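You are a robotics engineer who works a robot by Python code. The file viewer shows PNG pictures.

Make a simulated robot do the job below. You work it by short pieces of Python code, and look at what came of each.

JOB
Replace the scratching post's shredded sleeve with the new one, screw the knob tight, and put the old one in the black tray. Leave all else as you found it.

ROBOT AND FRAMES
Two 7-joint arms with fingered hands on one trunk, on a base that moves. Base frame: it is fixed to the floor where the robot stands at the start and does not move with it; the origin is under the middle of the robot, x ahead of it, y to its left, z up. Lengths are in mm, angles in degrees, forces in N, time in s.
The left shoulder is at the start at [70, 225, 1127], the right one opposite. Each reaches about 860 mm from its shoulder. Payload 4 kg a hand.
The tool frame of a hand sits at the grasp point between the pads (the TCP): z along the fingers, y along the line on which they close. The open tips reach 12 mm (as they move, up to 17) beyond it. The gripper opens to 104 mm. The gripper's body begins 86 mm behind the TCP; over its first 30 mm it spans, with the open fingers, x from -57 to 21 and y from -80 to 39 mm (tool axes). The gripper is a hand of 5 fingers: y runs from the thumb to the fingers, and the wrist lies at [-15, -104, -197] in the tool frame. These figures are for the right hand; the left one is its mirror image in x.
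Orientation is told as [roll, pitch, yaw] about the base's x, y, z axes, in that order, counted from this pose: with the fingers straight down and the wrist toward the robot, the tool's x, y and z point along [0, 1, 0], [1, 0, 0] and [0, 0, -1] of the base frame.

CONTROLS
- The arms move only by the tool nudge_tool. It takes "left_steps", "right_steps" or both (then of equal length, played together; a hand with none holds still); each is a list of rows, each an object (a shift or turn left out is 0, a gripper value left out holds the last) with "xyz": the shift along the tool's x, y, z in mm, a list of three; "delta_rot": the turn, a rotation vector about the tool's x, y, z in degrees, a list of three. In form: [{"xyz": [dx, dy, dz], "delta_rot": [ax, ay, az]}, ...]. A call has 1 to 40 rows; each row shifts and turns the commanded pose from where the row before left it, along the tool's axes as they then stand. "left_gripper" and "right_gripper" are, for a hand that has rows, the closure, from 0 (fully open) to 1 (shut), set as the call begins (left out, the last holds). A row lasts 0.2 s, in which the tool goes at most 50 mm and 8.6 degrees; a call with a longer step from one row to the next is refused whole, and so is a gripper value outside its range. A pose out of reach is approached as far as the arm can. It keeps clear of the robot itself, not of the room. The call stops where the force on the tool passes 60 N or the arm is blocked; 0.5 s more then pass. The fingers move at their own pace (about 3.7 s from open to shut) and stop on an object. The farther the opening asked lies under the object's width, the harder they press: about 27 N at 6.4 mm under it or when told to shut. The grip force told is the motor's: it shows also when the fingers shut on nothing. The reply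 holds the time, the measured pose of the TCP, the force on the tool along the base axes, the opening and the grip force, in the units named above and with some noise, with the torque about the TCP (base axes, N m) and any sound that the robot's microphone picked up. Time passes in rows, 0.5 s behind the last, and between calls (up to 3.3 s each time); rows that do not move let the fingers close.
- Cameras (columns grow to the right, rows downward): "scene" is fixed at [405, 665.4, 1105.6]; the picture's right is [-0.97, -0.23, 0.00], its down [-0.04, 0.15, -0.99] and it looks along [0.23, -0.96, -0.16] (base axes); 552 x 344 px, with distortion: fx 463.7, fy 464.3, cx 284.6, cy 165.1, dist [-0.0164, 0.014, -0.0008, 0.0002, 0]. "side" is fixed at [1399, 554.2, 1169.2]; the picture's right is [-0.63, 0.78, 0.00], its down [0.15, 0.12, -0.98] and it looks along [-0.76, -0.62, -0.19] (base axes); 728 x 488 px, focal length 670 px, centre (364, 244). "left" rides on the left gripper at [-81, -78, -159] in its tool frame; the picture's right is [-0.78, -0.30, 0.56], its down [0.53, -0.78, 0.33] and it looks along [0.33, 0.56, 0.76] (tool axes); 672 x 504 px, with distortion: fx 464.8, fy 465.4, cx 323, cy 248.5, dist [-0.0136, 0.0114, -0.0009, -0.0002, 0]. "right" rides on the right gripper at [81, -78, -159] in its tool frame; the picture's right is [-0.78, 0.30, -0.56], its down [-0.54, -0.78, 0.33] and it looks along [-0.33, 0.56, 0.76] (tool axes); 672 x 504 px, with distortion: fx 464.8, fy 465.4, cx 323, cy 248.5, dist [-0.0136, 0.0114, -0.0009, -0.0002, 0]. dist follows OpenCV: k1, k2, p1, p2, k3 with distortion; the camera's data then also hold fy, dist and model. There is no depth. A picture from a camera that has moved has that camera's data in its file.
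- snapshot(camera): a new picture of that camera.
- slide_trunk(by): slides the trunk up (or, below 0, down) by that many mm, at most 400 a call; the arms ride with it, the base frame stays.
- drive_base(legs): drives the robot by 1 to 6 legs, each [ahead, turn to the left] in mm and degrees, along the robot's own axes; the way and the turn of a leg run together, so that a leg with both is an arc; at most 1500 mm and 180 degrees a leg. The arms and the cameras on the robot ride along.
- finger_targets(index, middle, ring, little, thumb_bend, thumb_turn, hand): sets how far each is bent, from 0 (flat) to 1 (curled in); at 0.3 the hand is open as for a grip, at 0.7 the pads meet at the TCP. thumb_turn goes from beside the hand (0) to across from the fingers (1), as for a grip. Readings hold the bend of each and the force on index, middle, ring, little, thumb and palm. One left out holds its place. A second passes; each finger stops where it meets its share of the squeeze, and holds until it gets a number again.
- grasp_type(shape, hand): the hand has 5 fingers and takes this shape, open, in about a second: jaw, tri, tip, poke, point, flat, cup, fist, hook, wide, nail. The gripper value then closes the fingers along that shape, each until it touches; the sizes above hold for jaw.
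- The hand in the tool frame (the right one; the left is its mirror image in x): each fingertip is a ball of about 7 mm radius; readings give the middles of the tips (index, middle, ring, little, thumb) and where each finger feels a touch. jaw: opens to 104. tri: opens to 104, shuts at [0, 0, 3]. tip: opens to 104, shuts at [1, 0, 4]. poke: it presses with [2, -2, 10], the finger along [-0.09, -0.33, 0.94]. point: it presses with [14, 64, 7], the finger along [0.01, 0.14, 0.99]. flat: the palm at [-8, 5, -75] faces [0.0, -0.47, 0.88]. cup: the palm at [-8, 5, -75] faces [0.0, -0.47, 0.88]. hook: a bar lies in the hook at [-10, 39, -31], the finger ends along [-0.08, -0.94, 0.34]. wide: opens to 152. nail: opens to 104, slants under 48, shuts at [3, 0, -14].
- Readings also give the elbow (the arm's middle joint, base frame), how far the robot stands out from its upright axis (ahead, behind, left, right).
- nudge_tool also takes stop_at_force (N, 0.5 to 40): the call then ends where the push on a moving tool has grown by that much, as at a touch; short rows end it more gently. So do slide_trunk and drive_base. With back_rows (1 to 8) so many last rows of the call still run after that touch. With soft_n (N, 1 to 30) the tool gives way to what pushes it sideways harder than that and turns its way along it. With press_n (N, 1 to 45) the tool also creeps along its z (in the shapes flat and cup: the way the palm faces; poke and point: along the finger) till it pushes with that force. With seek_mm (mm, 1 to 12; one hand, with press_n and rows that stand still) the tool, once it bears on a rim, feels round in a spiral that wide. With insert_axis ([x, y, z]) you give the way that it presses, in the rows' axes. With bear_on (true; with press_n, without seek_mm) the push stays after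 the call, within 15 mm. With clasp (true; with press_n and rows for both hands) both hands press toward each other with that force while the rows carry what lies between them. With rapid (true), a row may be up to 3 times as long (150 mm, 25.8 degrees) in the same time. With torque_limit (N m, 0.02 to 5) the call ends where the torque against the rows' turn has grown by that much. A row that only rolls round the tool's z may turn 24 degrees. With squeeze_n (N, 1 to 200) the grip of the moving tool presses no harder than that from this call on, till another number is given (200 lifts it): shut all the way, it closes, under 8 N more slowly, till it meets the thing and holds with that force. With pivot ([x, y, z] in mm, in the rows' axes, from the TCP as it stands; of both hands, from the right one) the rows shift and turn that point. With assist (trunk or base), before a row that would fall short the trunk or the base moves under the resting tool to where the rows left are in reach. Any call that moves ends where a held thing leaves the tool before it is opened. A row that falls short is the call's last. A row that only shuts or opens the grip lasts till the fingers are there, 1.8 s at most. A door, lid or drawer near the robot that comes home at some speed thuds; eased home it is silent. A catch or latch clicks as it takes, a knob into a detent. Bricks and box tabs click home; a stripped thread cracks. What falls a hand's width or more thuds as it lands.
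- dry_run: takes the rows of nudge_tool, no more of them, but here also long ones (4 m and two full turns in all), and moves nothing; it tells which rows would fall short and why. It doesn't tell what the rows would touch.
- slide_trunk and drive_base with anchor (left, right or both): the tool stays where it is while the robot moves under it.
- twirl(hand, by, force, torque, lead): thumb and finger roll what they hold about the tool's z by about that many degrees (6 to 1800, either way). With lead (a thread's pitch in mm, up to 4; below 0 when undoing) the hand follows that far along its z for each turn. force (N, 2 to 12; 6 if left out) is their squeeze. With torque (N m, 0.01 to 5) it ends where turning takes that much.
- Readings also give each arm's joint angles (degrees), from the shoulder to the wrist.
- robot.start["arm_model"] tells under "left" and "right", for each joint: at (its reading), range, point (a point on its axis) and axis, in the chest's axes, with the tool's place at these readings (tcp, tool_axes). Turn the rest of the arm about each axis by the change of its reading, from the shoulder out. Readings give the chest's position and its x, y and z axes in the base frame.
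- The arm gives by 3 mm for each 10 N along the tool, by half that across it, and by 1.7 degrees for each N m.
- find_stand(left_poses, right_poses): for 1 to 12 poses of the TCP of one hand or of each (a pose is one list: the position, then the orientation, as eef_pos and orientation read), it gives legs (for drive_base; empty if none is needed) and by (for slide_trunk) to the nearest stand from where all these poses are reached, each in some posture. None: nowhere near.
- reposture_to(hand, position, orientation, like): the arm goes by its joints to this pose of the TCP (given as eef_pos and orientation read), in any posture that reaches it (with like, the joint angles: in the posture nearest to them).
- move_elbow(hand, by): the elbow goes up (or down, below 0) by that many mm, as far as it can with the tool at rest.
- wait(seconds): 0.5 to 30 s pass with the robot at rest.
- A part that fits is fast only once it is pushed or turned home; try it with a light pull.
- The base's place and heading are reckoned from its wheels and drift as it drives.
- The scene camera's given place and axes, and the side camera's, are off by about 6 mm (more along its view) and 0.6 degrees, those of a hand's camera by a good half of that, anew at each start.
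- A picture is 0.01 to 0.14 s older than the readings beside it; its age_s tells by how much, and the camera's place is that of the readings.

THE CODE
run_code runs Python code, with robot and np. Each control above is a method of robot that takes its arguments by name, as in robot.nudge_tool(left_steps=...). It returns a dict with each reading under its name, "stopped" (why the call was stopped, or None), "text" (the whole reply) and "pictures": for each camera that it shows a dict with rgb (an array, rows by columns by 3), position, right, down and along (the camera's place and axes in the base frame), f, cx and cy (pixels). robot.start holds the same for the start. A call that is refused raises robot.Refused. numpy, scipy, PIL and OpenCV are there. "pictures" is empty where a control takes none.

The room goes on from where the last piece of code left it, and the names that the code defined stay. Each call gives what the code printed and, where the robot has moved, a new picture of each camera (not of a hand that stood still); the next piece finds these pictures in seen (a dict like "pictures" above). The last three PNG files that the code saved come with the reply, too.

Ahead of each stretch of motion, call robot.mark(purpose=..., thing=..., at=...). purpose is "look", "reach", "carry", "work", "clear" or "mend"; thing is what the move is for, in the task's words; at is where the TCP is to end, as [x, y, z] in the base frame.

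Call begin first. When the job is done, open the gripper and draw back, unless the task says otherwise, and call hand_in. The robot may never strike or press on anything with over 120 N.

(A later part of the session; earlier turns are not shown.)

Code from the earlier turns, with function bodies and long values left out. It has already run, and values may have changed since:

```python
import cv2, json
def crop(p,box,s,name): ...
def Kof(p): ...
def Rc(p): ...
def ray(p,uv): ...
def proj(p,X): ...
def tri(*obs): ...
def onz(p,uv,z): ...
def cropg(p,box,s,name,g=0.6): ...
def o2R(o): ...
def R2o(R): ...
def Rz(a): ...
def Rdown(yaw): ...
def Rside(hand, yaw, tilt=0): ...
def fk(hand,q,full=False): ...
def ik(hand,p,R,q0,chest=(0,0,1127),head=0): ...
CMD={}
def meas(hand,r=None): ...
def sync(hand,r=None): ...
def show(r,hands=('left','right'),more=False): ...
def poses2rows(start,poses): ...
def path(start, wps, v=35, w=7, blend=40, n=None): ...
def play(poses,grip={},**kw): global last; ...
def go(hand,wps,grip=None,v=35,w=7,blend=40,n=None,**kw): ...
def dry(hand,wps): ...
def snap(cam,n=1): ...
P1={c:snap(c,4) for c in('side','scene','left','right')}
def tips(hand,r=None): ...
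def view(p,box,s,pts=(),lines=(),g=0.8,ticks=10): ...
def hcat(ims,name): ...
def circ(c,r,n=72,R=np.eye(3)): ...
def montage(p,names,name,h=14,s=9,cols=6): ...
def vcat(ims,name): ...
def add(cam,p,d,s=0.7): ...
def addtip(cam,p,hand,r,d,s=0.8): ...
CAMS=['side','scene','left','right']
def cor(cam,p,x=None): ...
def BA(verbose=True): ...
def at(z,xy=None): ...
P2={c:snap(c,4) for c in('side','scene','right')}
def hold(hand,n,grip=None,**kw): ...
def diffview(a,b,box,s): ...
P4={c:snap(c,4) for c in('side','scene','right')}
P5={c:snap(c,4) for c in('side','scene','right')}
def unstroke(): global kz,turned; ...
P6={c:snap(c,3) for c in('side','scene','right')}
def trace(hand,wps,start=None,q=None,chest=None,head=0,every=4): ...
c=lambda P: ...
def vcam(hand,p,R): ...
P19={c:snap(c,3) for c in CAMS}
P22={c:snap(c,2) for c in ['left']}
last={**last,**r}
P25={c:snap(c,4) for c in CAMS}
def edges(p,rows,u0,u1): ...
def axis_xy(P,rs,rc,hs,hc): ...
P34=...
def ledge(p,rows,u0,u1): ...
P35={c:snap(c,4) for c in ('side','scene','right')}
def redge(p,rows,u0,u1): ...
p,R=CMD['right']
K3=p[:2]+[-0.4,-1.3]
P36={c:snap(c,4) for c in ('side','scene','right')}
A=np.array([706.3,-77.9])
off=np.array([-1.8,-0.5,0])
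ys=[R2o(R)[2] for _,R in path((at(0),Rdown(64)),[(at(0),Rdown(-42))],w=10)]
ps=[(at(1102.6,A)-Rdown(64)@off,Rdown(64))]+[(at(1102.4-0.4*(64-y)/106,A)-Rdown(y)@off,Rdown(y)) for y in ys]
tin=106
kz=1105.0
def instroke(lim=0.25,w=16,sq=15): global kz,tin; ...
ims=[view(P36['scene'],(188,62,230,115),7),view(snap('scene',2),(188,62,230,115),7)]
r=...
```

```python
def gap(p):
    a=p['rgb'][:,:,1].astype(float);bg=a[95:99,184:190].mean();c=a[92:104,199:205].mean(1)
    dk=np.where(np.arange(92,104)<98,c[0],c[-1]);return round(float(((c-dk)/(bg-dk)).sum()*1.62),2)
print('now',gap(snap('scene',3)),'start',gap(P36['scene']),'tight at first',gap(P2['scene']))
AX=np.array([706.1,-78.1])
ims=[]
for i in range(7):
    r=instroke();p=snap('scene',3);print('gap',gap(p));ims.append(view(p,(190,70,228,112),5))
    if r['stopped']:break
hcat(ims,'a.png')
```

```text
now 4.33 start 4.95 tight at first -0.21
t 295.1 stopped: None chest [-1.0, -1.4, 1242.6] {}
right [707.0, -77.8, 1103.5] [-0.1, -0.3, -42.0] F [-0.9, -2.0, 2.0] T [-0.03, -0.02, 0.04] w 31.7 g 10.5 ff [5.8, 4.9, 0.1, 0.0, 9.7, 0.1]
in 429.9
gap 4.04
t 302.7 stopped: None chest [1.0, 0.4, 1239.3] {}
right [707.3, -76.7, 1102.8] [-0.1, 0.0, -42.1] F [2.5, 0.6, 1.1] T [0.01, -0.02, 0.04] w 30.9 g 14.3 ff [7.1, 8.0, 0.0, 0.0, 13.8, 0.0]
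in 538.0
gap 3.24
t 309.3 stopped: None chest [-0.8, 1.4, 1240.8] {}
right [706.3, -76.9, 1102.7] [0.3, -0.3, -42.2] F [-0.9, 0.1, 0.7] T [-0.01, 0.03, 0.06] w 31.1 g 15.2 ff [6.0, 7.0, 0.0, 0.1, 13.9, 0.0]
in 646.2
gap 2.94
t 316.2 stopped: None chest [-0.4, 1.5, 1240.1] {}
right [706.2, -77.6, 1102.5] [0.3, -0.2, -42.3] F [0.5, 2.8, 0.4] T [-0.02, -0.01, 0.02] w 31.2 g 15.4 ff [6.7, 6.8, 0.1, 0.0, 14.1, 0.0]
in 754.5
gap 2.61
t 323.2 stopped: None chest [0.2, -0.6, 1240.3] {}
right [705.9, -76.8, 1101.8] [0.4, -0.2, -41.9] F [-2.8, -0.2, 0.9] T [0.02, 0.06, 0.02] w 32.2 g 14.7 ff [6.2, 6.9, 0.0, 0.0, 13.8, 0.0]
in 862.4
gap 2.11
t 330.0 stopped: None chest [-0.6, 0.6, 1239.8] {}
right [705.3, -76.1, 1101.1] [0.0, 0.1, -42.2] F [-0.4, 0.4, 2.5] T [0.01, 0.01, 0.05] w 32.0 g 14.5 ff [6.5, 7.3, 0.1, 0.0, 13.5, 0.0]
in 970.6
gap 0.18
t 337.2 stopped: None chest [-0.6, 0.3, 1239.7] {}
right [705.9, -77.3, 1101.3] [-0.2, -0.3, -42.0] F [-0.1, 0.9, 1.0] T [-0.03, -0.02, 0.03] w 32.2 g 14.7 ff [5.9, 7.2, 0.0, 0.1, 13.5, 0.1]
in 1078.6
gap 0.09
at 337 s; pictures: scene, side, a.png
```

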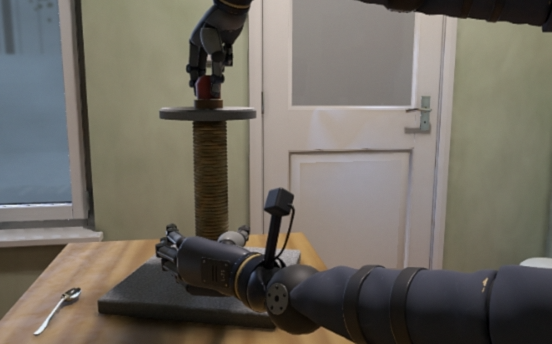

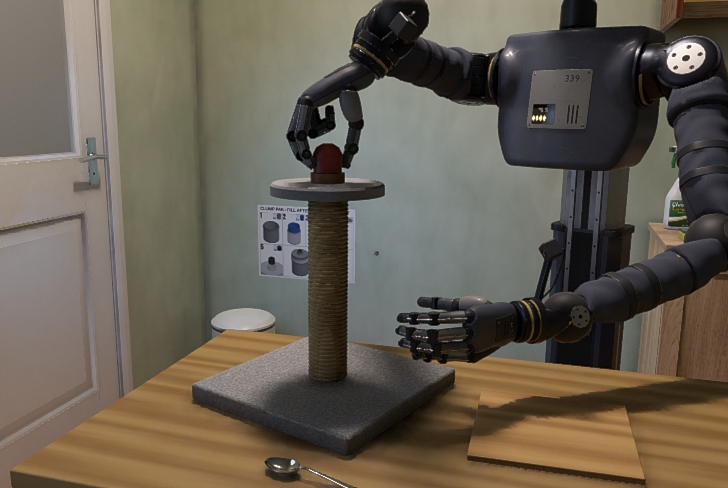

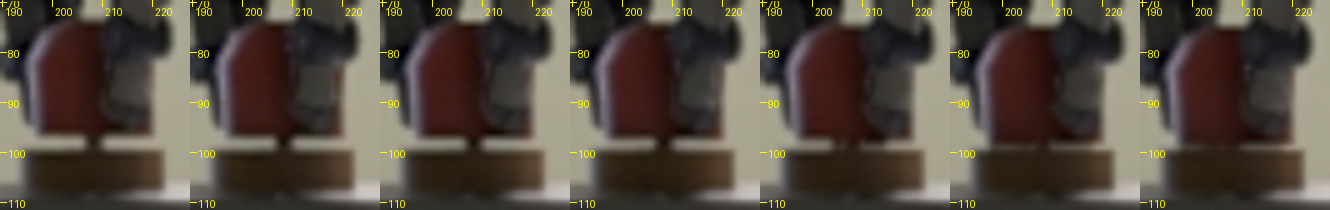

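```python
for w_,sq in ((16,15),(14,15),(7,25),(5,25)):
    r=instroke(lim=0.2,w=w_,sq=sq)
    if r['stopped']:break
print([l for l in r['text'].split('\n') if not l.startswith('left')])
P37={c:snap(c,4) for c in ('side','scene','right')}
hcat([view(P2['side'],(305,135,350,190),9,ticks=5),view(P37['side'],(305,135,350,190),9,ticks=5),diffview(P1['side'],P37['side'],(180,120,480,470),2)],'a.png')
```

```text
t 345.0 stopped: None chest [-0.5, -1.2, 1241.7] {}
right [706.3, -77.8, 1100.7] [0.0, -0.1, -42.0] F [-1.8, -2.3, 0.2] T [0.02, 0.02, 0.04] w 31.4 g 14.6 ff [8.0, 7.3, 0.0, 0.0, 14.7, 0.1]
in 1186.6
t 352.6 stopped: None chest [0.1, 0.9, 1241.5] {}
right [705.6, -77.7, 1099.8] [-0.2, -0.2, -42.3] F [-0.8, 0.4, 2.1] T [0.03, 0.03, 0.05] w 31.6 g 14.8 ff [6.6, 7.7, 0.0, 0.1, 14.5, 0.1]
in 1294.8999999999999
t 360.9 stopped: None chest [-0.3, 0.6, 1239.9] {}
right [706.1, -76.3, 1099.9] [-0.1, 0.2, -42.1] F [-0.4, -0.5, -0.4] T [0.0, -0.04, 0.04] w 28.2 g 25.4 ff [12.8, 13.3, 0.1, 0.0, 25.1, 0.1]
in 1402.9999999999998
t 371.8 stopped: None chest [-0.5, 0.5, 1240.2] {}
right [706.6, -75.7, 1099.1] [0.0, -0.2, -41.8] F [-1.3, -0.7, 0.4] T [0.04, 0.0, 0.2] w 29.0 g 25.0 ff [12.3, 13.0, 0.0, 0.1, 23.1, 0.1]
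in 1510.7999999999997
['clock: 371.8', 'right_eef_pos: [706.6, -75.7, 1099.1]', 'right_orientation: [0.0, -0.2, -41.8]', 'right_contact_force: [-1.3, -0.7, 0.4]', 'right_wrist_torque: [0.04, 0.0, 0.2]', 'right_width: 29.0', 'right_gripper_force: 25.0', 'right_shape: tri', 'right_bend: [0.59, 0.58, 1.0, 1.0, 0.58, 1.0]', 'right_finger forces: [12.3, 13.0, 0.0, 0.1, 23.1, 0.1]', 'right_fingertips: [[8.3, 20.8, 2.5], [-7.1, 21.4, 4.0], [-24.3, -4.1, -65.1], [-37.2, -6.1, -69.9], [-1.1, -25.2, 2.1]]', 'right_touch: [[7.4, 16.6, 3.1], [-8.3, 17.7, 4.1], -, -, [-0.1, -19.4, 2.0]]', 'right_joint angles: [100.9, 5.1, -100.8, 54.1, 67.1, -88.6, 90.4]', 'right_elbow: [396.3, -237.2, 1300.9]', "right joints allow a turn about the tool's z of: [30.0, -120.0]", 'trunk travel left (down, up): [-736.0, 204.0]', 'robot x, y, heading: [1.1, 0.6, 0.0]', 'stands out: [755.0, 270.0, 406.0, 310.0]', 'chest position: [-0.5, 0.5, 1240.2]', 'chest axes: [[1.0, 0.0, 0.0], [0.0, 1.0, 0.0], [0.0, 0.0, 1.0]]']
at 372 s; pictures: scene, right, side, a.png
```

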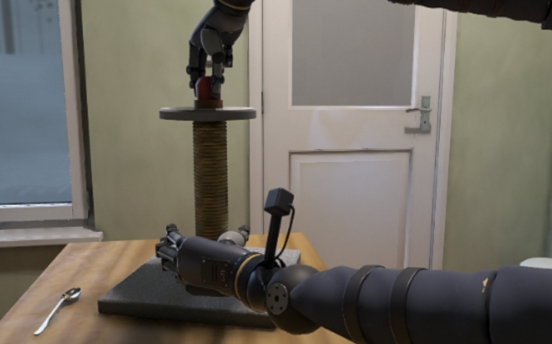

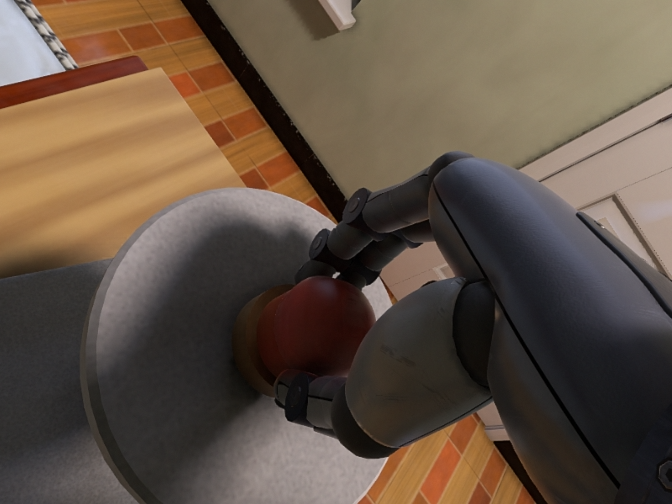

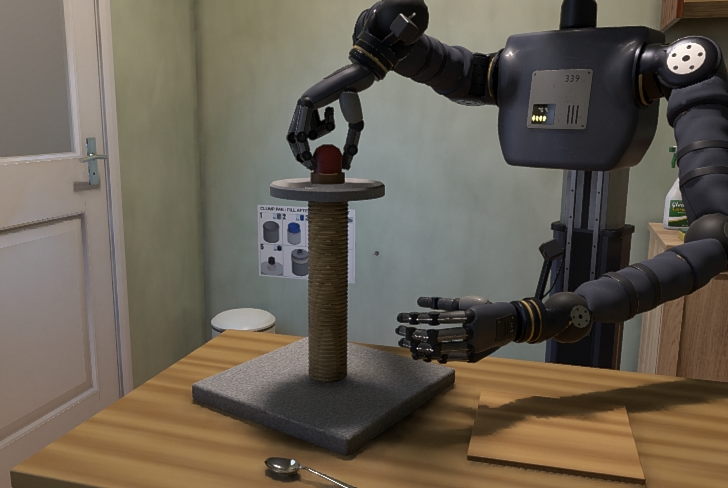

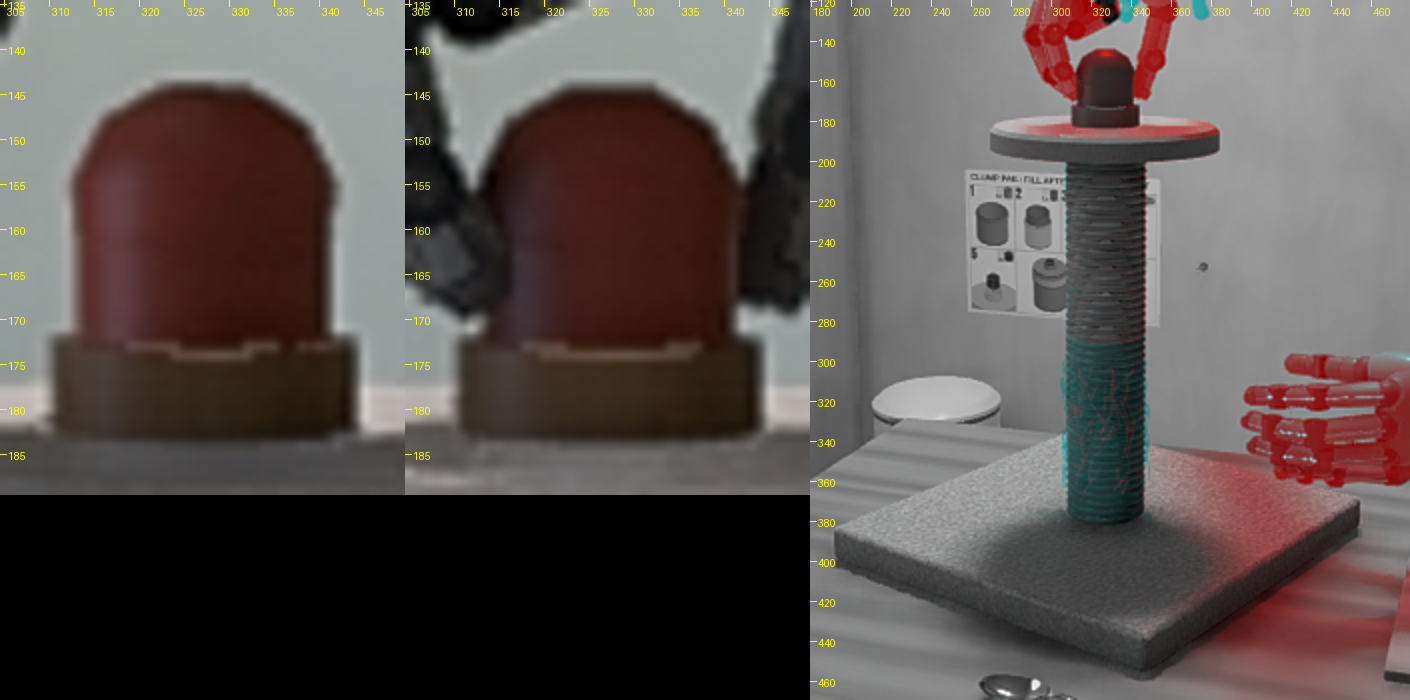

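```python
p,R=CMD['right'];y=-42
for i in range(2):
    y-=3
    r=play({'right':[(p,Rdown(y+1.5)),(p,Rdown(y))]},torque_limit=0.2);show(r,['right'],True)
    if r['stopped'] or r['right_wrist_torque'][2]>0.36:break
```

```text
t 372.5 stopped: None chest [-0.4, 0.6, 1240.2] {}
right [706.5, -75.8, 1099.0] [-0.1, -0.3, -44.7] F [-0.2, -1.3, 0.5] T [0.0, 0.03, 0.22] w 29.0 g 24.8 ff [12.5, 13.1, 0.1, 0.1, 22.7, 0.1]
   tips [[8.3, 20.8, 2.5], [-7.1, 21.4, 4.0], [-24.3, -4.1, -65.1], [-37.2, -6.1, -69.9], [0.0, -24.8, 3.1]] q [100.6, 3.8, -100.7, 52.0, 67.2, -90.1, 92.1] elbow [397.8, -227.4, 1298.5]
t 373.1 stopped: None chest [-0.4, 0.4, 1240.2] {}
right [706.6, -75.8, 1099.0] [-0.1, -0.3, -47.8] F [-0.9, -0.6, 0.2] T [-0.09, 0.02, 0.23] w 29.0 g 24.9 ff [12.4, 13.3, 0.0, 0.1, 22.7, 0.0]
   tips [[8.3, 20.8, 2.5], [-7.1, 21.4, 4.0], [-24.3, -4.1, -65.1], [-37.2, -6.1, -69.9], [0.0, -24.8, 3.1]] q [100.4, 2.4, -100.7, 49.7, 67.3, -91.6, 93.6] elbow [398.4, -216.5, 1296.3]
at 373 s; pictures: scene, right, side
```

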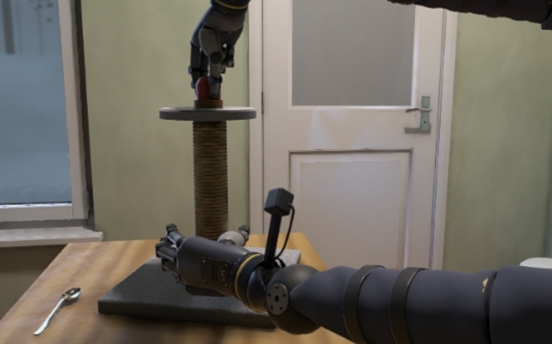

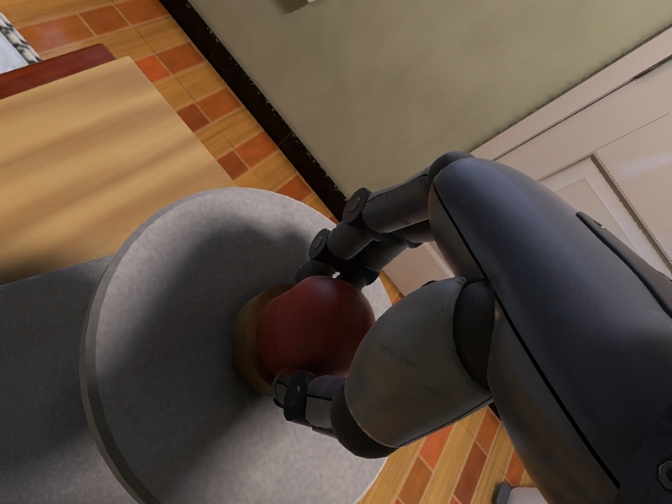

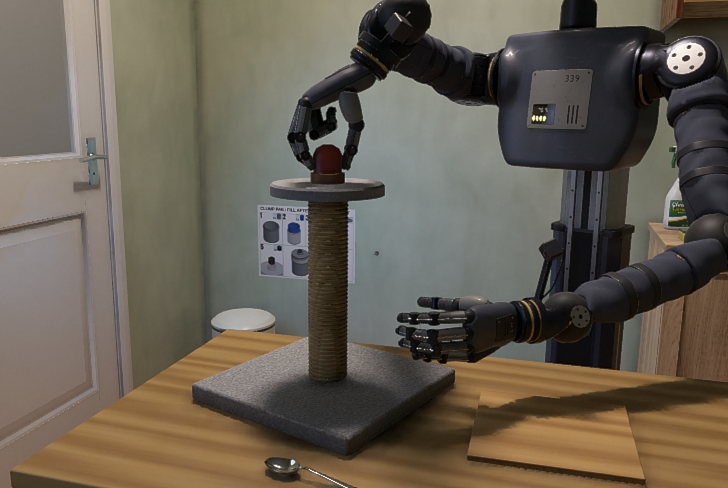

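```python
P38={c:snap(c,8) for c in ('side','scene','right')}
def enh(p,box,s,ch=0,sig=4,k=14):
    a=p['rgb'][:,:,ch].astype(np.float32);a=cv2.GaussianBlur(a,(0,0),0.7);h=a-cv2.GaussianBlur(a,(0,0),sig)
    q=dict(p);q['rgb']=np.dstack([np.clip(128+k*h,0,255)]*3).astype(np.uint8);return view(q,box,s,g=1,ticks=20)
hcat([enh(P37['right'],(225,265,385,405),4.5,k=30),enh(P38['right'],(225,265,385,405),4.5,k=30)],'a.png')
hcat([diffview(P37['side'],P38['side'],(180,120,480,470),2.5),diffview(P36['side'],P38['side'],(280,170,380,390),4)],'b.png')
```

```text
at 373 s; pictures: a.png, b.png
```

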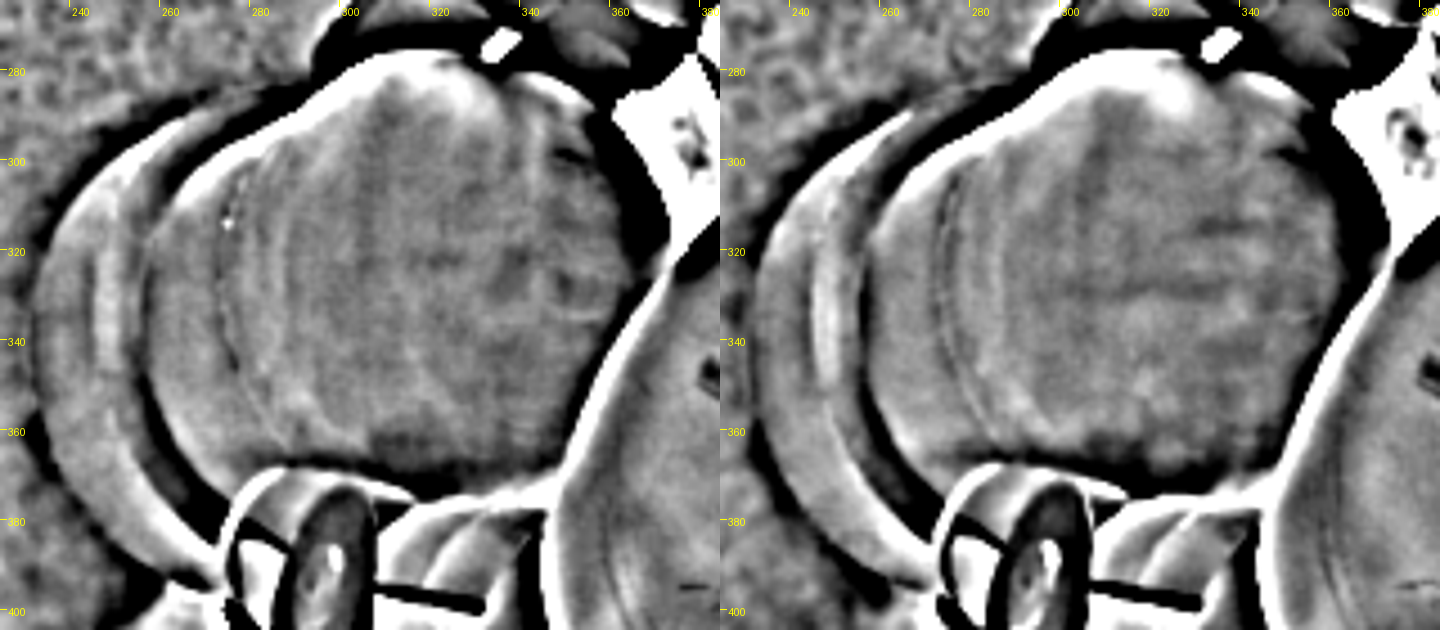

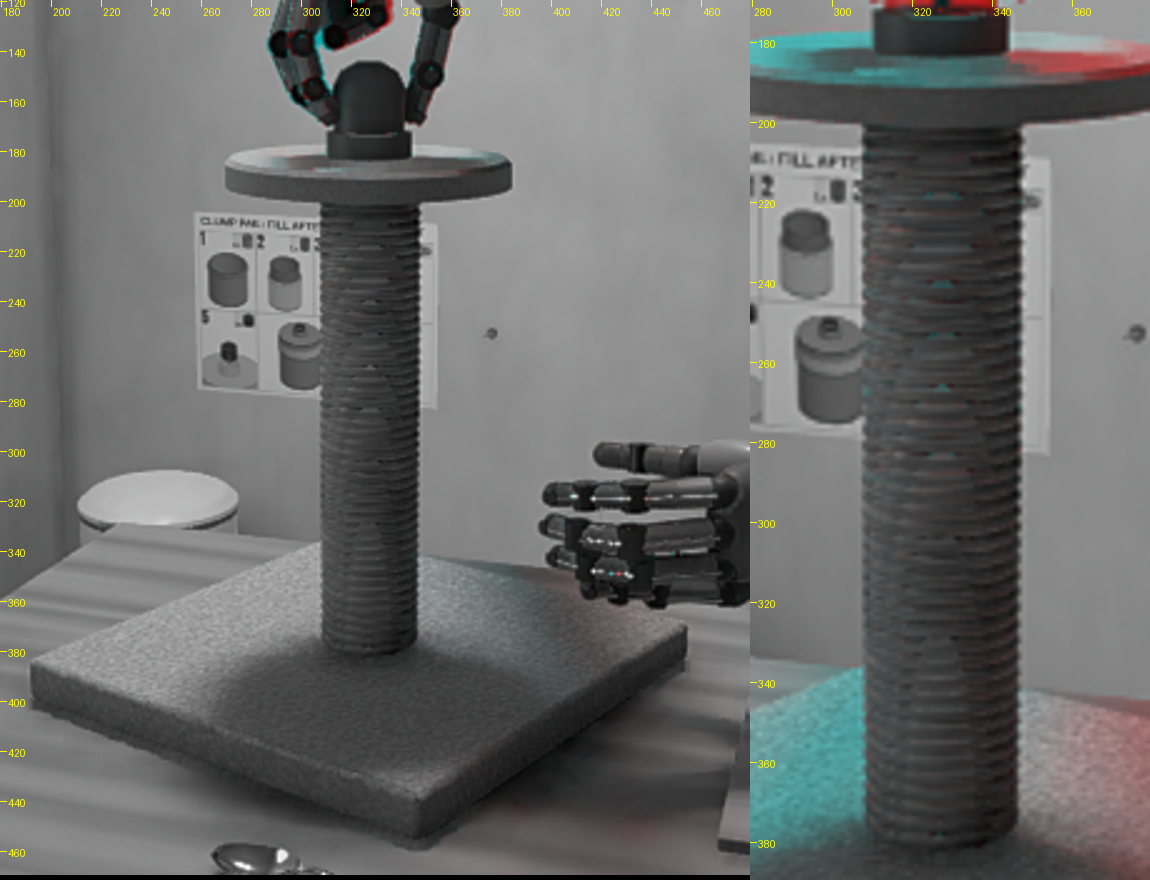

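```python
for i in range(3):
    y-=4
    r=play({'right':[(p,Rdown(y+2)),(p,Rdown(y))]},torque_limit=0.2);show(r,['right'])
    if r['stopped'] or r['right_wrist_torque'][2]>0.38:break
print([l for l in r['text'].split('\n') if not l.startswith('left')])
P39={c:snap(c,8) for c in ('side','scene','right')}
def polar(P):
    q=cor('right',P['right']);a=np.radians(np.arange(0,360,0.5));rr=np.arange(35,72,0.5)
    X=np.array([[705.8+r_*np.cos(t),-76+r_*np.sin(t),1071.] for r_ in rr for t in a]);uv=proj(q,X).reshape(len(rr),len(a),2).astype(np.float32)
    g=q['rgb'].mean(2).astype(np.float32);g=np.clip((cv2.GaussianBlur(g,(0,0),.8)/(cv2.GaussianBlur(g,(0,0),3)+1)-1),-.06,.06)
    m=(uv[...,0]<250)&(uv[...,1]<495);o=cv2.remap(g,uv[...,0],uv[...,1],cv2.INTER_LINEAR);return (o-o[m].mean())*m
def rotof(Pa,Pb):
    a,b=polar(Pa),polar(Pb);c=np.fft.ifft2(np.fft.fft2(b)*np.conj(np.fft.fft2(a))).real;c=np.r_[c[:5],c[-4:]].max(0);i=c.argmax();return ((i*.5+180)%360-180,round(float((c.max()-c.mean())/c.std()),1))
print('disc turn',rotof(P2,P37),rotof(P37,P38),rotof(P38,P39))
```

```text
t 373.7 stopped: None chest [-0.4, 0.5, 1240.2] {}
right [706.6, -75.8, 1099.0] [-0.1, -0.4, -51.7] F [-1.0, -1.0, 0.0] T [-0.03, 0.0, 0.26] w 28.9 g 25.0 ff [12.1, 13.7, 0.0, 0.0, 22.9, 0.0]
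t 374.3 stopped: None chest [-0.4, 0.6, 1240.2] {}
right [706.8, -75.7, 1099.0] [-0.1, -0.3, -55.4] F [-0.5, -1.1, 0.3] T [-0.01, -0.01, 0.26] w 28.9 g 24.9 ff [11.8, 14.2, 0.0, 0.0, 23.0, 0.0]
t 375.9 stopped: None chest [-0.1, 0.4, 1240.6] {}
right [706.6, -76.0, 1099.1] [-0.1, -0.3, -59.6] F [0.0, -0.1, 1.1] T [-0.04, -0.06, 0.38] w 28.2 g 25.2 ff [11.0, 13.1, 0.0, 0.0, 21.7, 0.0]
['clock: 375.9', 'right_eef_pos: [706.6, -76.0, 1099.1]', 'right_orientation: [-0.1, -0.3, -59.6]', 'right_contact_force: [0.0, -0.1, 1.1]', 'right_wrist_torque: [-0.04, -0.06, 0.38]', 'right_width: 28.2', 'right_gripper_force: 25.2', 'right_shape: tri', 'right_bend: [0.59, 0.58, 1.0, 1.0, 0.58, 1.0]', 'right_finger forces: [11.0, 13.1, 0.0, 0.0, 21.7, 0.0]', 'right_fingertips: [[8.6, 21.1, 3.7], [-7.1, 21.4, 4.0], [-24.3, -4.1, -65.1], [-37.2, -6.1, -69.9], [-0.2, -24.1, 2.8]]', 'right_touch: [[6.7, 17.3, 3.9], [-7.5, 17.8, 4.1], -, -, [0.3, -19.9, 1.7]]', 'right_joint angles: [98.2, -3.7, -97.7, 38.2, 64.6, -97.9, 97.9]', 'right_elbow: [397.2, -183.9, 1286.3]', "right joints allow a turn about the tool's z of: [10.0, -140.0]", 'trunk travel left (down, up): [-736.0, 204.0]', 'robot x, y, heading: [1.1, 0.6, 0.0]', 'stands out: [748.0, 270.0, 406.0, 308.0]', 'chest position: [-0.1, 0.4, 1240.6]', 'chest axes: [[1.0, 0.0, -0.0003], [0.0, 1.0, 0.0001], [0.0003, -0.0001, 1.0]]']
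disc turn (np.float64(-3.5), 5.4) (np.float64(-2.0), 6.6) (np.float64(0.5), 8.5)
at 376 s; pictures: scene, right, side
```

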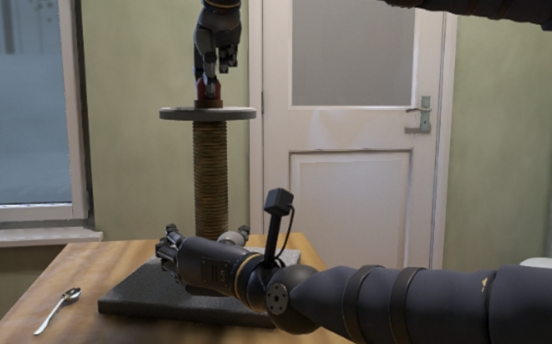

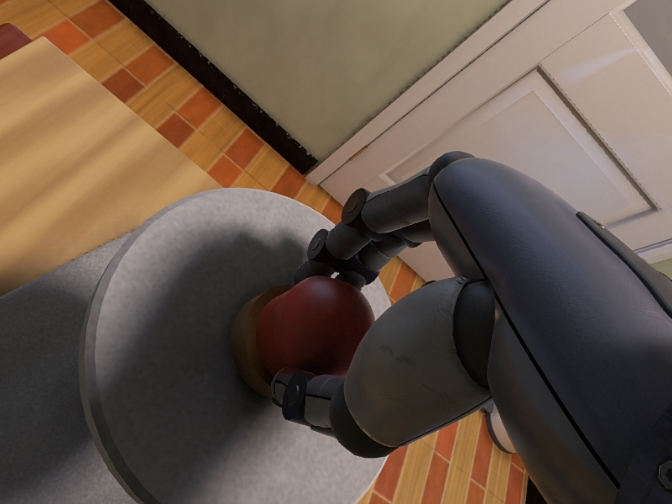

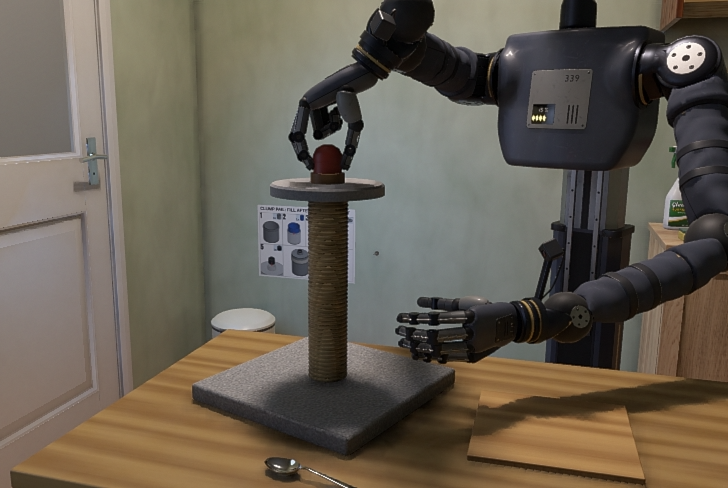

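```python
def tq(n=3):
    global last
    o=[]
    for _ in range(n):
        r=robot.wait(seconds=0.5);o.append(r['right_wrist_torque'][2]);last={**last,**r}
    print('torque',o,'yaw',r['right_orientation'][2]);return np.mean(o)
t0=tq(2)
y-=3
r=play({'right':[(p,Rdown(y+1.5)),(p,Rdown(y))]},torque_limit=0.2);show(r,['right'],True)
t1=tq(2)
print([l for l in r['text'].split('\n') if not l.startswith(('left','right_'))])
```

```text
torque [0.31, 0.33] yaw -59.6
t 377.6 stopped: None chest [0.2, 0.3, 1240.5] {}
right [706.4, -75.8, 1099.1] [0.0, -0.3, -62.3] F [-0.4, -2.0, 0.6] T [-0.09, -0.04, 0.35] w 28.1 g 24.8 ff [12.2, 12.2, 0.0, 0.0, 20.9, 0.0]
   tips [[8.6, 21.1, 3.7], [-9.0, 22.0, 3.9], [-24.3, -4.1, -65.1], [-37.2, -6.1, -69.9], [0.4, -23.7, 2.9]] q [98.0, -5.3, -97.5, 35.0, 64.6, -98.9, 98.8] elbow [395.1, -173.0, 1282.1]
torque [0.26, 0.31] yaw -62.5
['clock: 377.6', "right joints allow a turn about the tool's z of: [0.0, -140.0]", 'trunk travel left (down, up): [-736.0, 204.0]', 'robot x, y, heading: [1.1, 0.6, 0.0]', 'stands out: [747.0, 270.0, 406.0, 308.0]', 'chest position: [0.2, 0.3, 1240.5]', 'chest axes: [[1.0, -0.0001, -0.0006], [0.0001, 1.0, 0.0002], [0.0006, -0.0002, 1.0]]']
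at 379 s; pictures: scene, side
```

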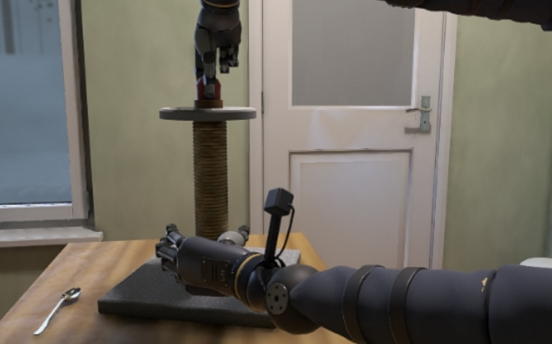

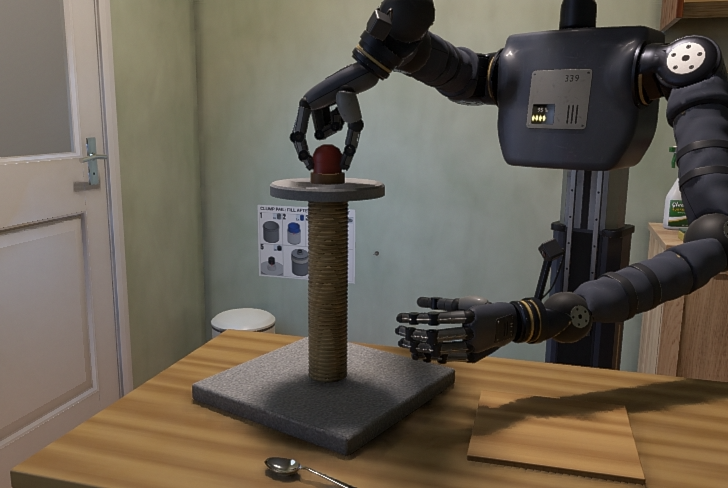

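```python
kz=1100.3
a=path(CMD['right'],[(at(kz),Rdown(25))],w=16);a=[(at(kz),CMD['right'][1])]*2+[(at(kz),R) for _,R in a]
r=play({'right':a},{'right':0.56});show(r,['right'])
r=hold('right',3,1.0,squeeze_n=27);show(r,['right'])
y=25;log=[]
for st in (12,8,8,6,6,6):
    ys=np.linspace(y,y-st,st//2+1)[1:];y-=st
    r=play({'right':[(at(kz-.6),Rdown(v)) for v in ys]},torque_limit=0.5 if not log else 0.2)
    log.append(r['right_wrist_torque'][2]);print(y,r['right_orientation'][2],r['right_wrist_torque'],r['right_contact_force'],r['right_finger forces'],r['stopped'],[l for l in r['text'].split('\n') if 'sound' in l or 'hear' in l or 'crack' in l])
    if r['stopped'] or log[-1]>=0.55 or (len(log)>1 and log[-1]<max(log)-0.1):break
P40={c:snap(c,4) for c in ('side','scene','right')}
diffview(P1['side'],P40['side'],(180,120,480,470),2.5).save('a.png')
```

```text
t 381.1 stopped: None chest [-0.2, 0.3, 1240.5] {}
right [705.8, -77.0, 1102.0] [0.0, -0.1, 24.7] F [1.5, -0.5, 0.0] T [0.0, 0.01, 0.0] w 45.9 g 0.1 ff [0.0, 0.0, 0.1, 0.1, 0.1, 0.0]
t 383.0 stopped: None chest [-0.3, 0.4, 1240.5] {}
right [705.5, -77.1, 1100.8] [-0.1, 0.0, 24.8] F [-1.3, -1.2, 0.0] T [0.02, -0.04, -0.07] w 29.9 g 18.9 ff [8.5, 9.1, 0.1, 0.0, 18.8, 0.0]
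13 13.6 [0.08, -0.06, 0.36] [-3.0, 2.1, -0.3] [14.9, 12.3, 0.0, 0.0, 27.5, 0.0] None []
5 6.0 [0.06, -0.01, 0.45] [-1.1, 1.1, -0.6] [17.8, 12.4, 0.0, 0.1, 28.0, 0.0] None []
-3 -2.2 [0.09, -0.08, 0.57] [-1.6, 1.4, 0.1] [21.2, 12.3, 0.0, 0.1, 28.0, 0.0] None []
at 387 s; pictures: scene, right, side, a.png
```

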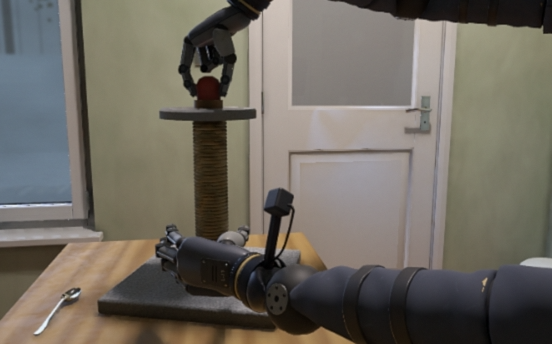

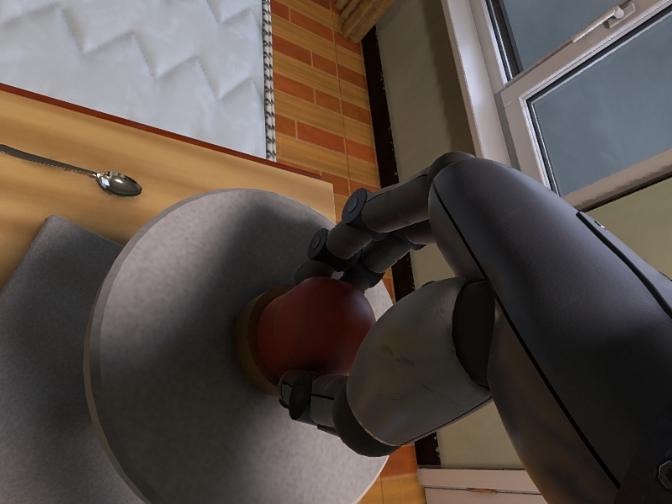

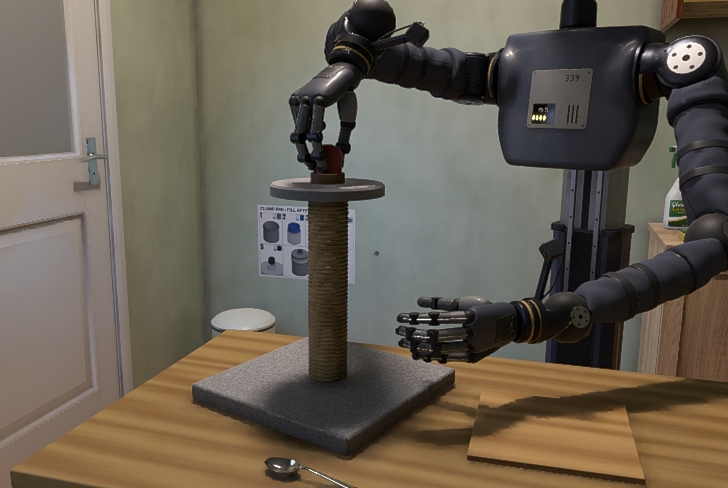

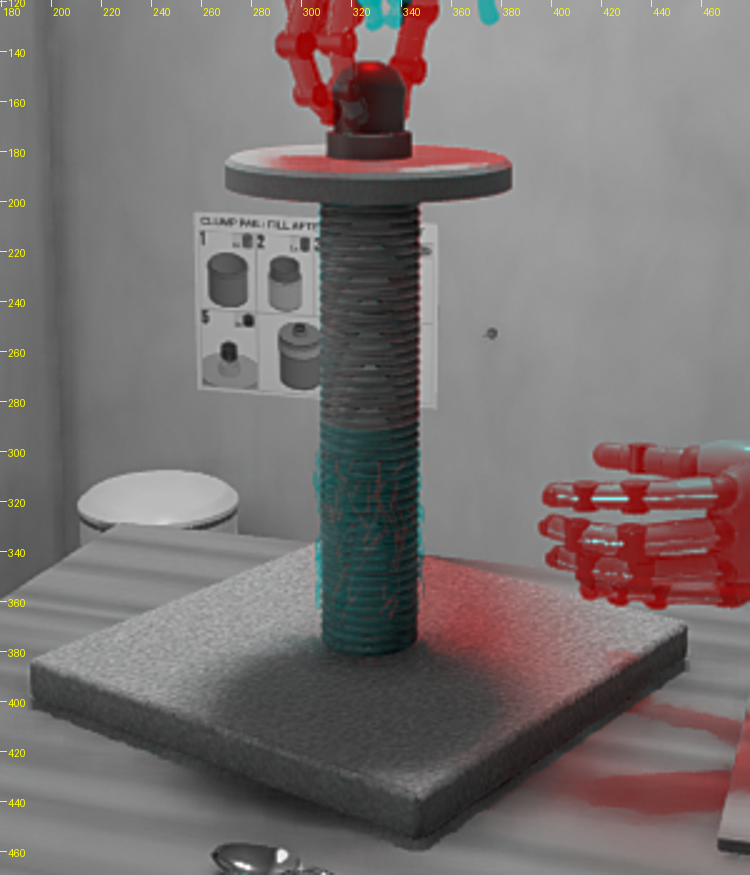

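```python
robot.mark(purpose='clear',thing='knob',at=[540,-230,1170])
r=hold('right',4,0.3);show(r,['right'])
R=CMD['right'][1]
pr=path(CMD['right'],[(at(1170),R),((540,-230,1170),Rdown(5))],v=32,blend=35)
pl=path(CMD['left'],[((560,230,1010),Rside('left',-55,10))],n=len(pr))
r=play({'right':pr,'left':pl},{'right':0.0,'left':0.0});show(r)
P41={c:snap(c,4) for c in CAMS}
hcat([view(P41['side'],(180,120,480,480),2.6,ticks=0),diffview(P1['side'],P41['side'],(180,120,700,488),1.6)],'a.png')
hcat([view(P19['right'],(200,0,330,60),4),view(P25['right'],(200,0,330,60),4),view(P22['left'],(200,180,620,504),1.2,ticks=0)],'b.png')
```

```text
t 388.9 stopped: None chest [-0.7, 0.0, 1240.5] {}
right [705.7, -76.1, 1101.1] [0.0, 0.1, -3.3] F [0.3, 0.0, -0.2] T [-0.02, 0.0, 0.0] w 73.7 g 0.1 ff [0.0, 0.0, 0.1, 0.0, 0.0, 0.0]
t 392.4 stopped: None chest [-0.7, 0.1, 1240.5] {}
left [558.4, 228.3, 1007.8] [-80.5, 0.2, 35.2] F [-0.6, 0.2, -0.5] T [-0.01, 0.01, -0.03] w 96.0 g 0.0 ff [0.0, 0.0, 0.1, 0.0, 0.0, 0.1]
right [538.9, -229.4, 1170.6] [-0.3, 0.0, 5.0] F [0.3, -0.1, 0.3] T [0.01, -0.03, -0.02] w 99.2 g 0.0 ff [0.0, 0.0, 0.0, 0.1, 0.0, 0.1]
at 394 s; pictures: scene, right, left, side, a.png, b.png
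```

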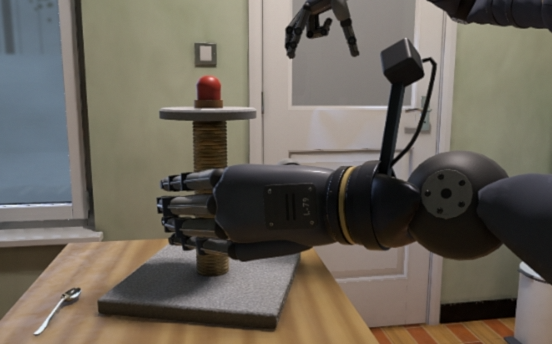

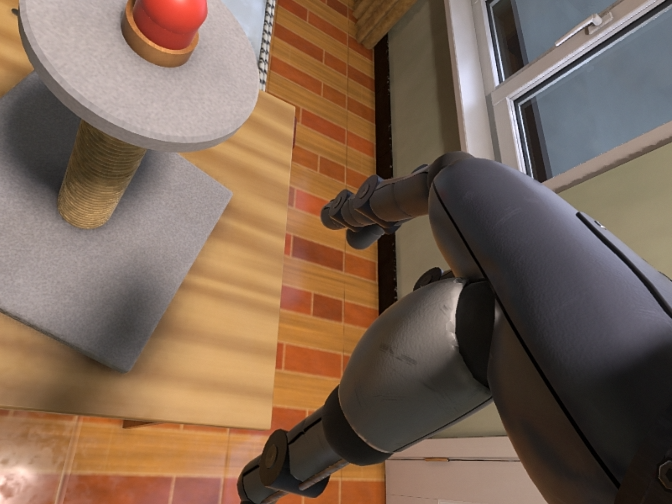

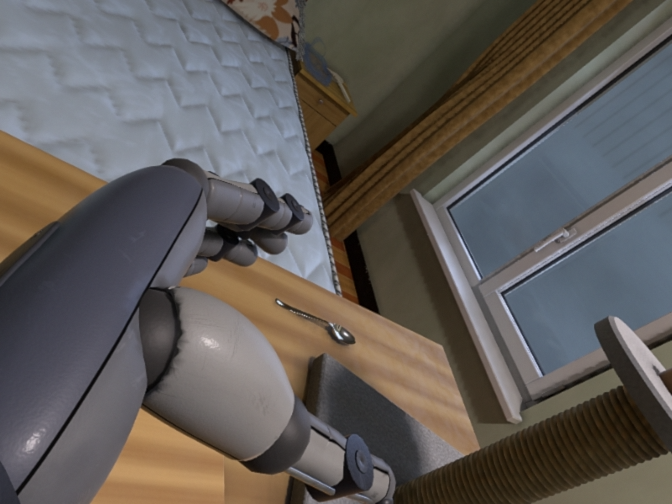

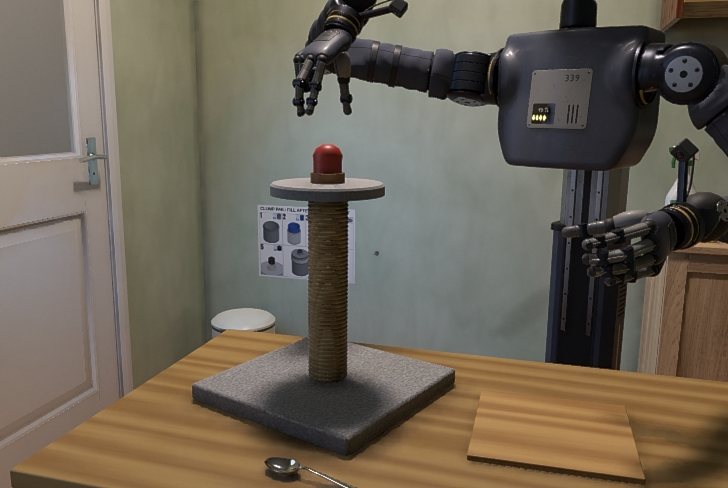

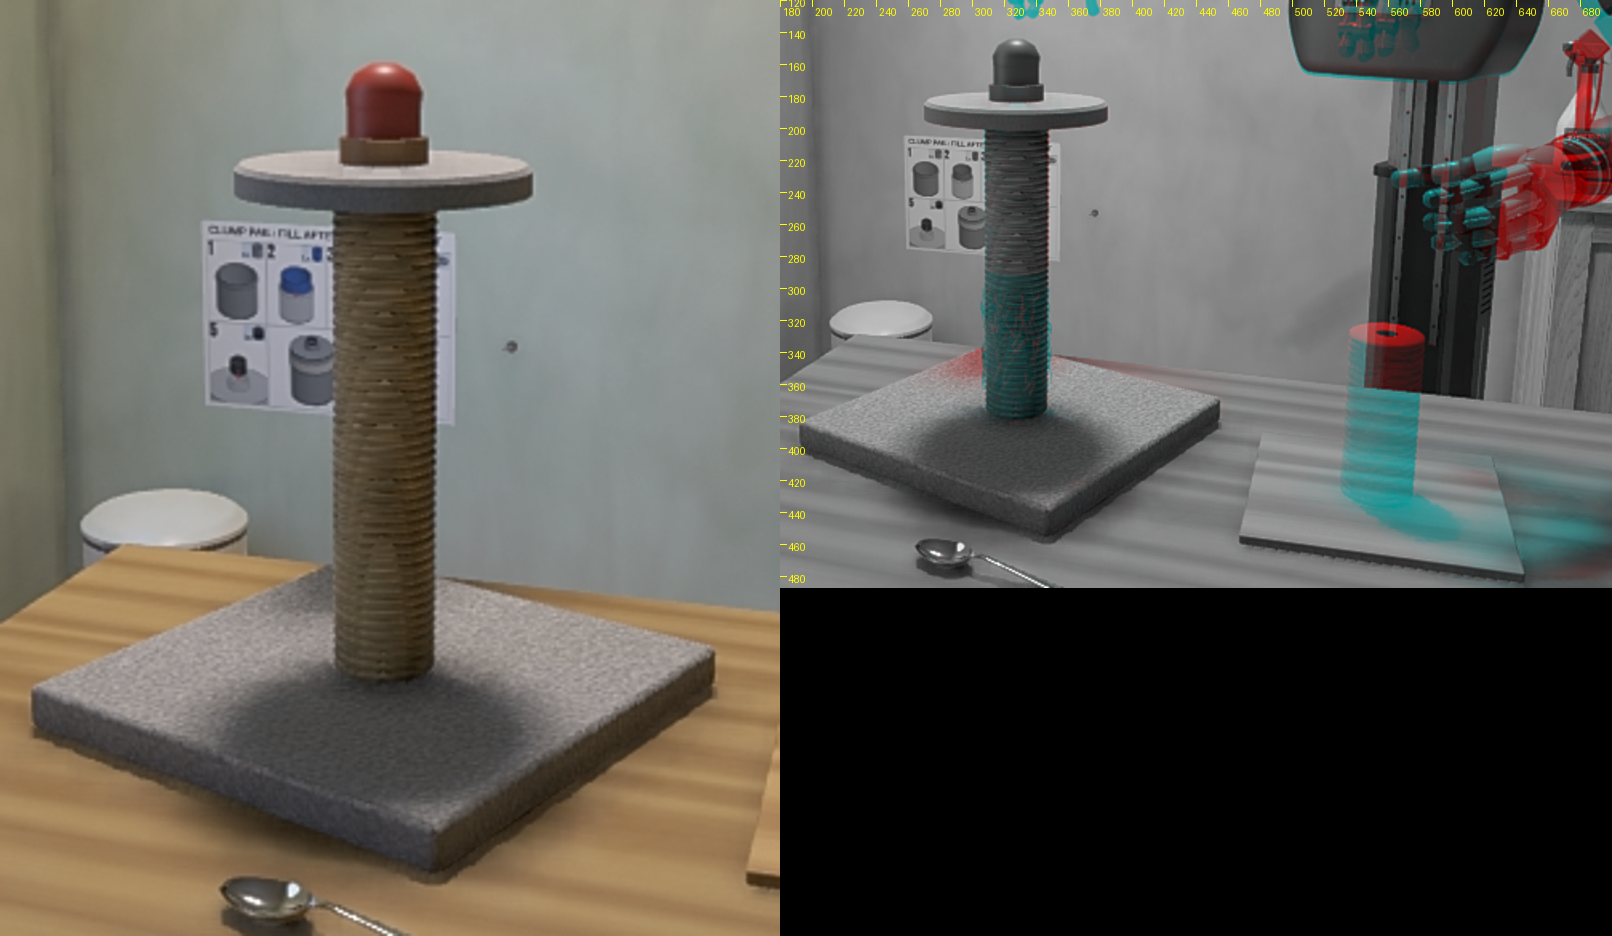

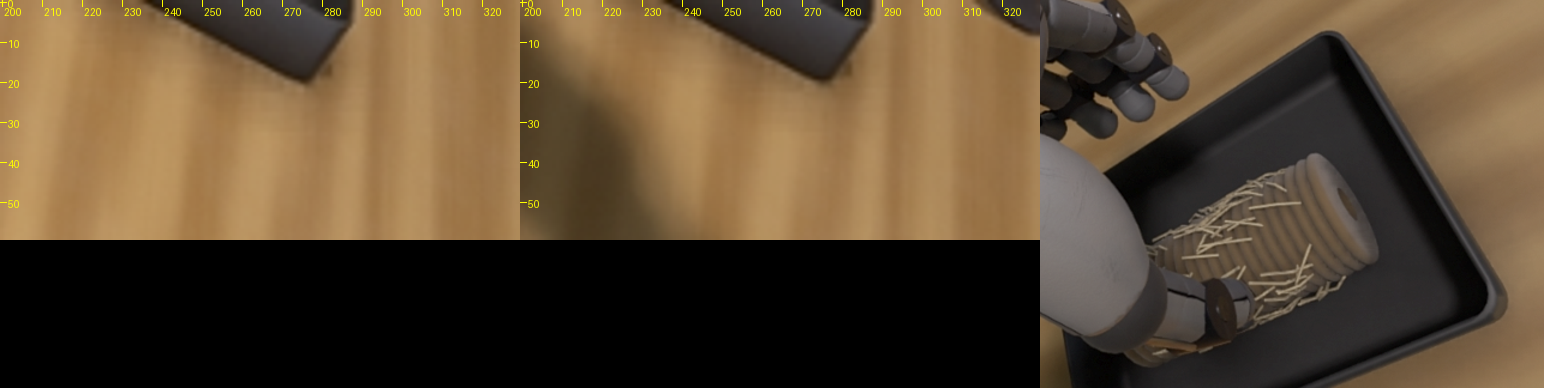

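Request:
hand_in()

```text
Handed in.
```

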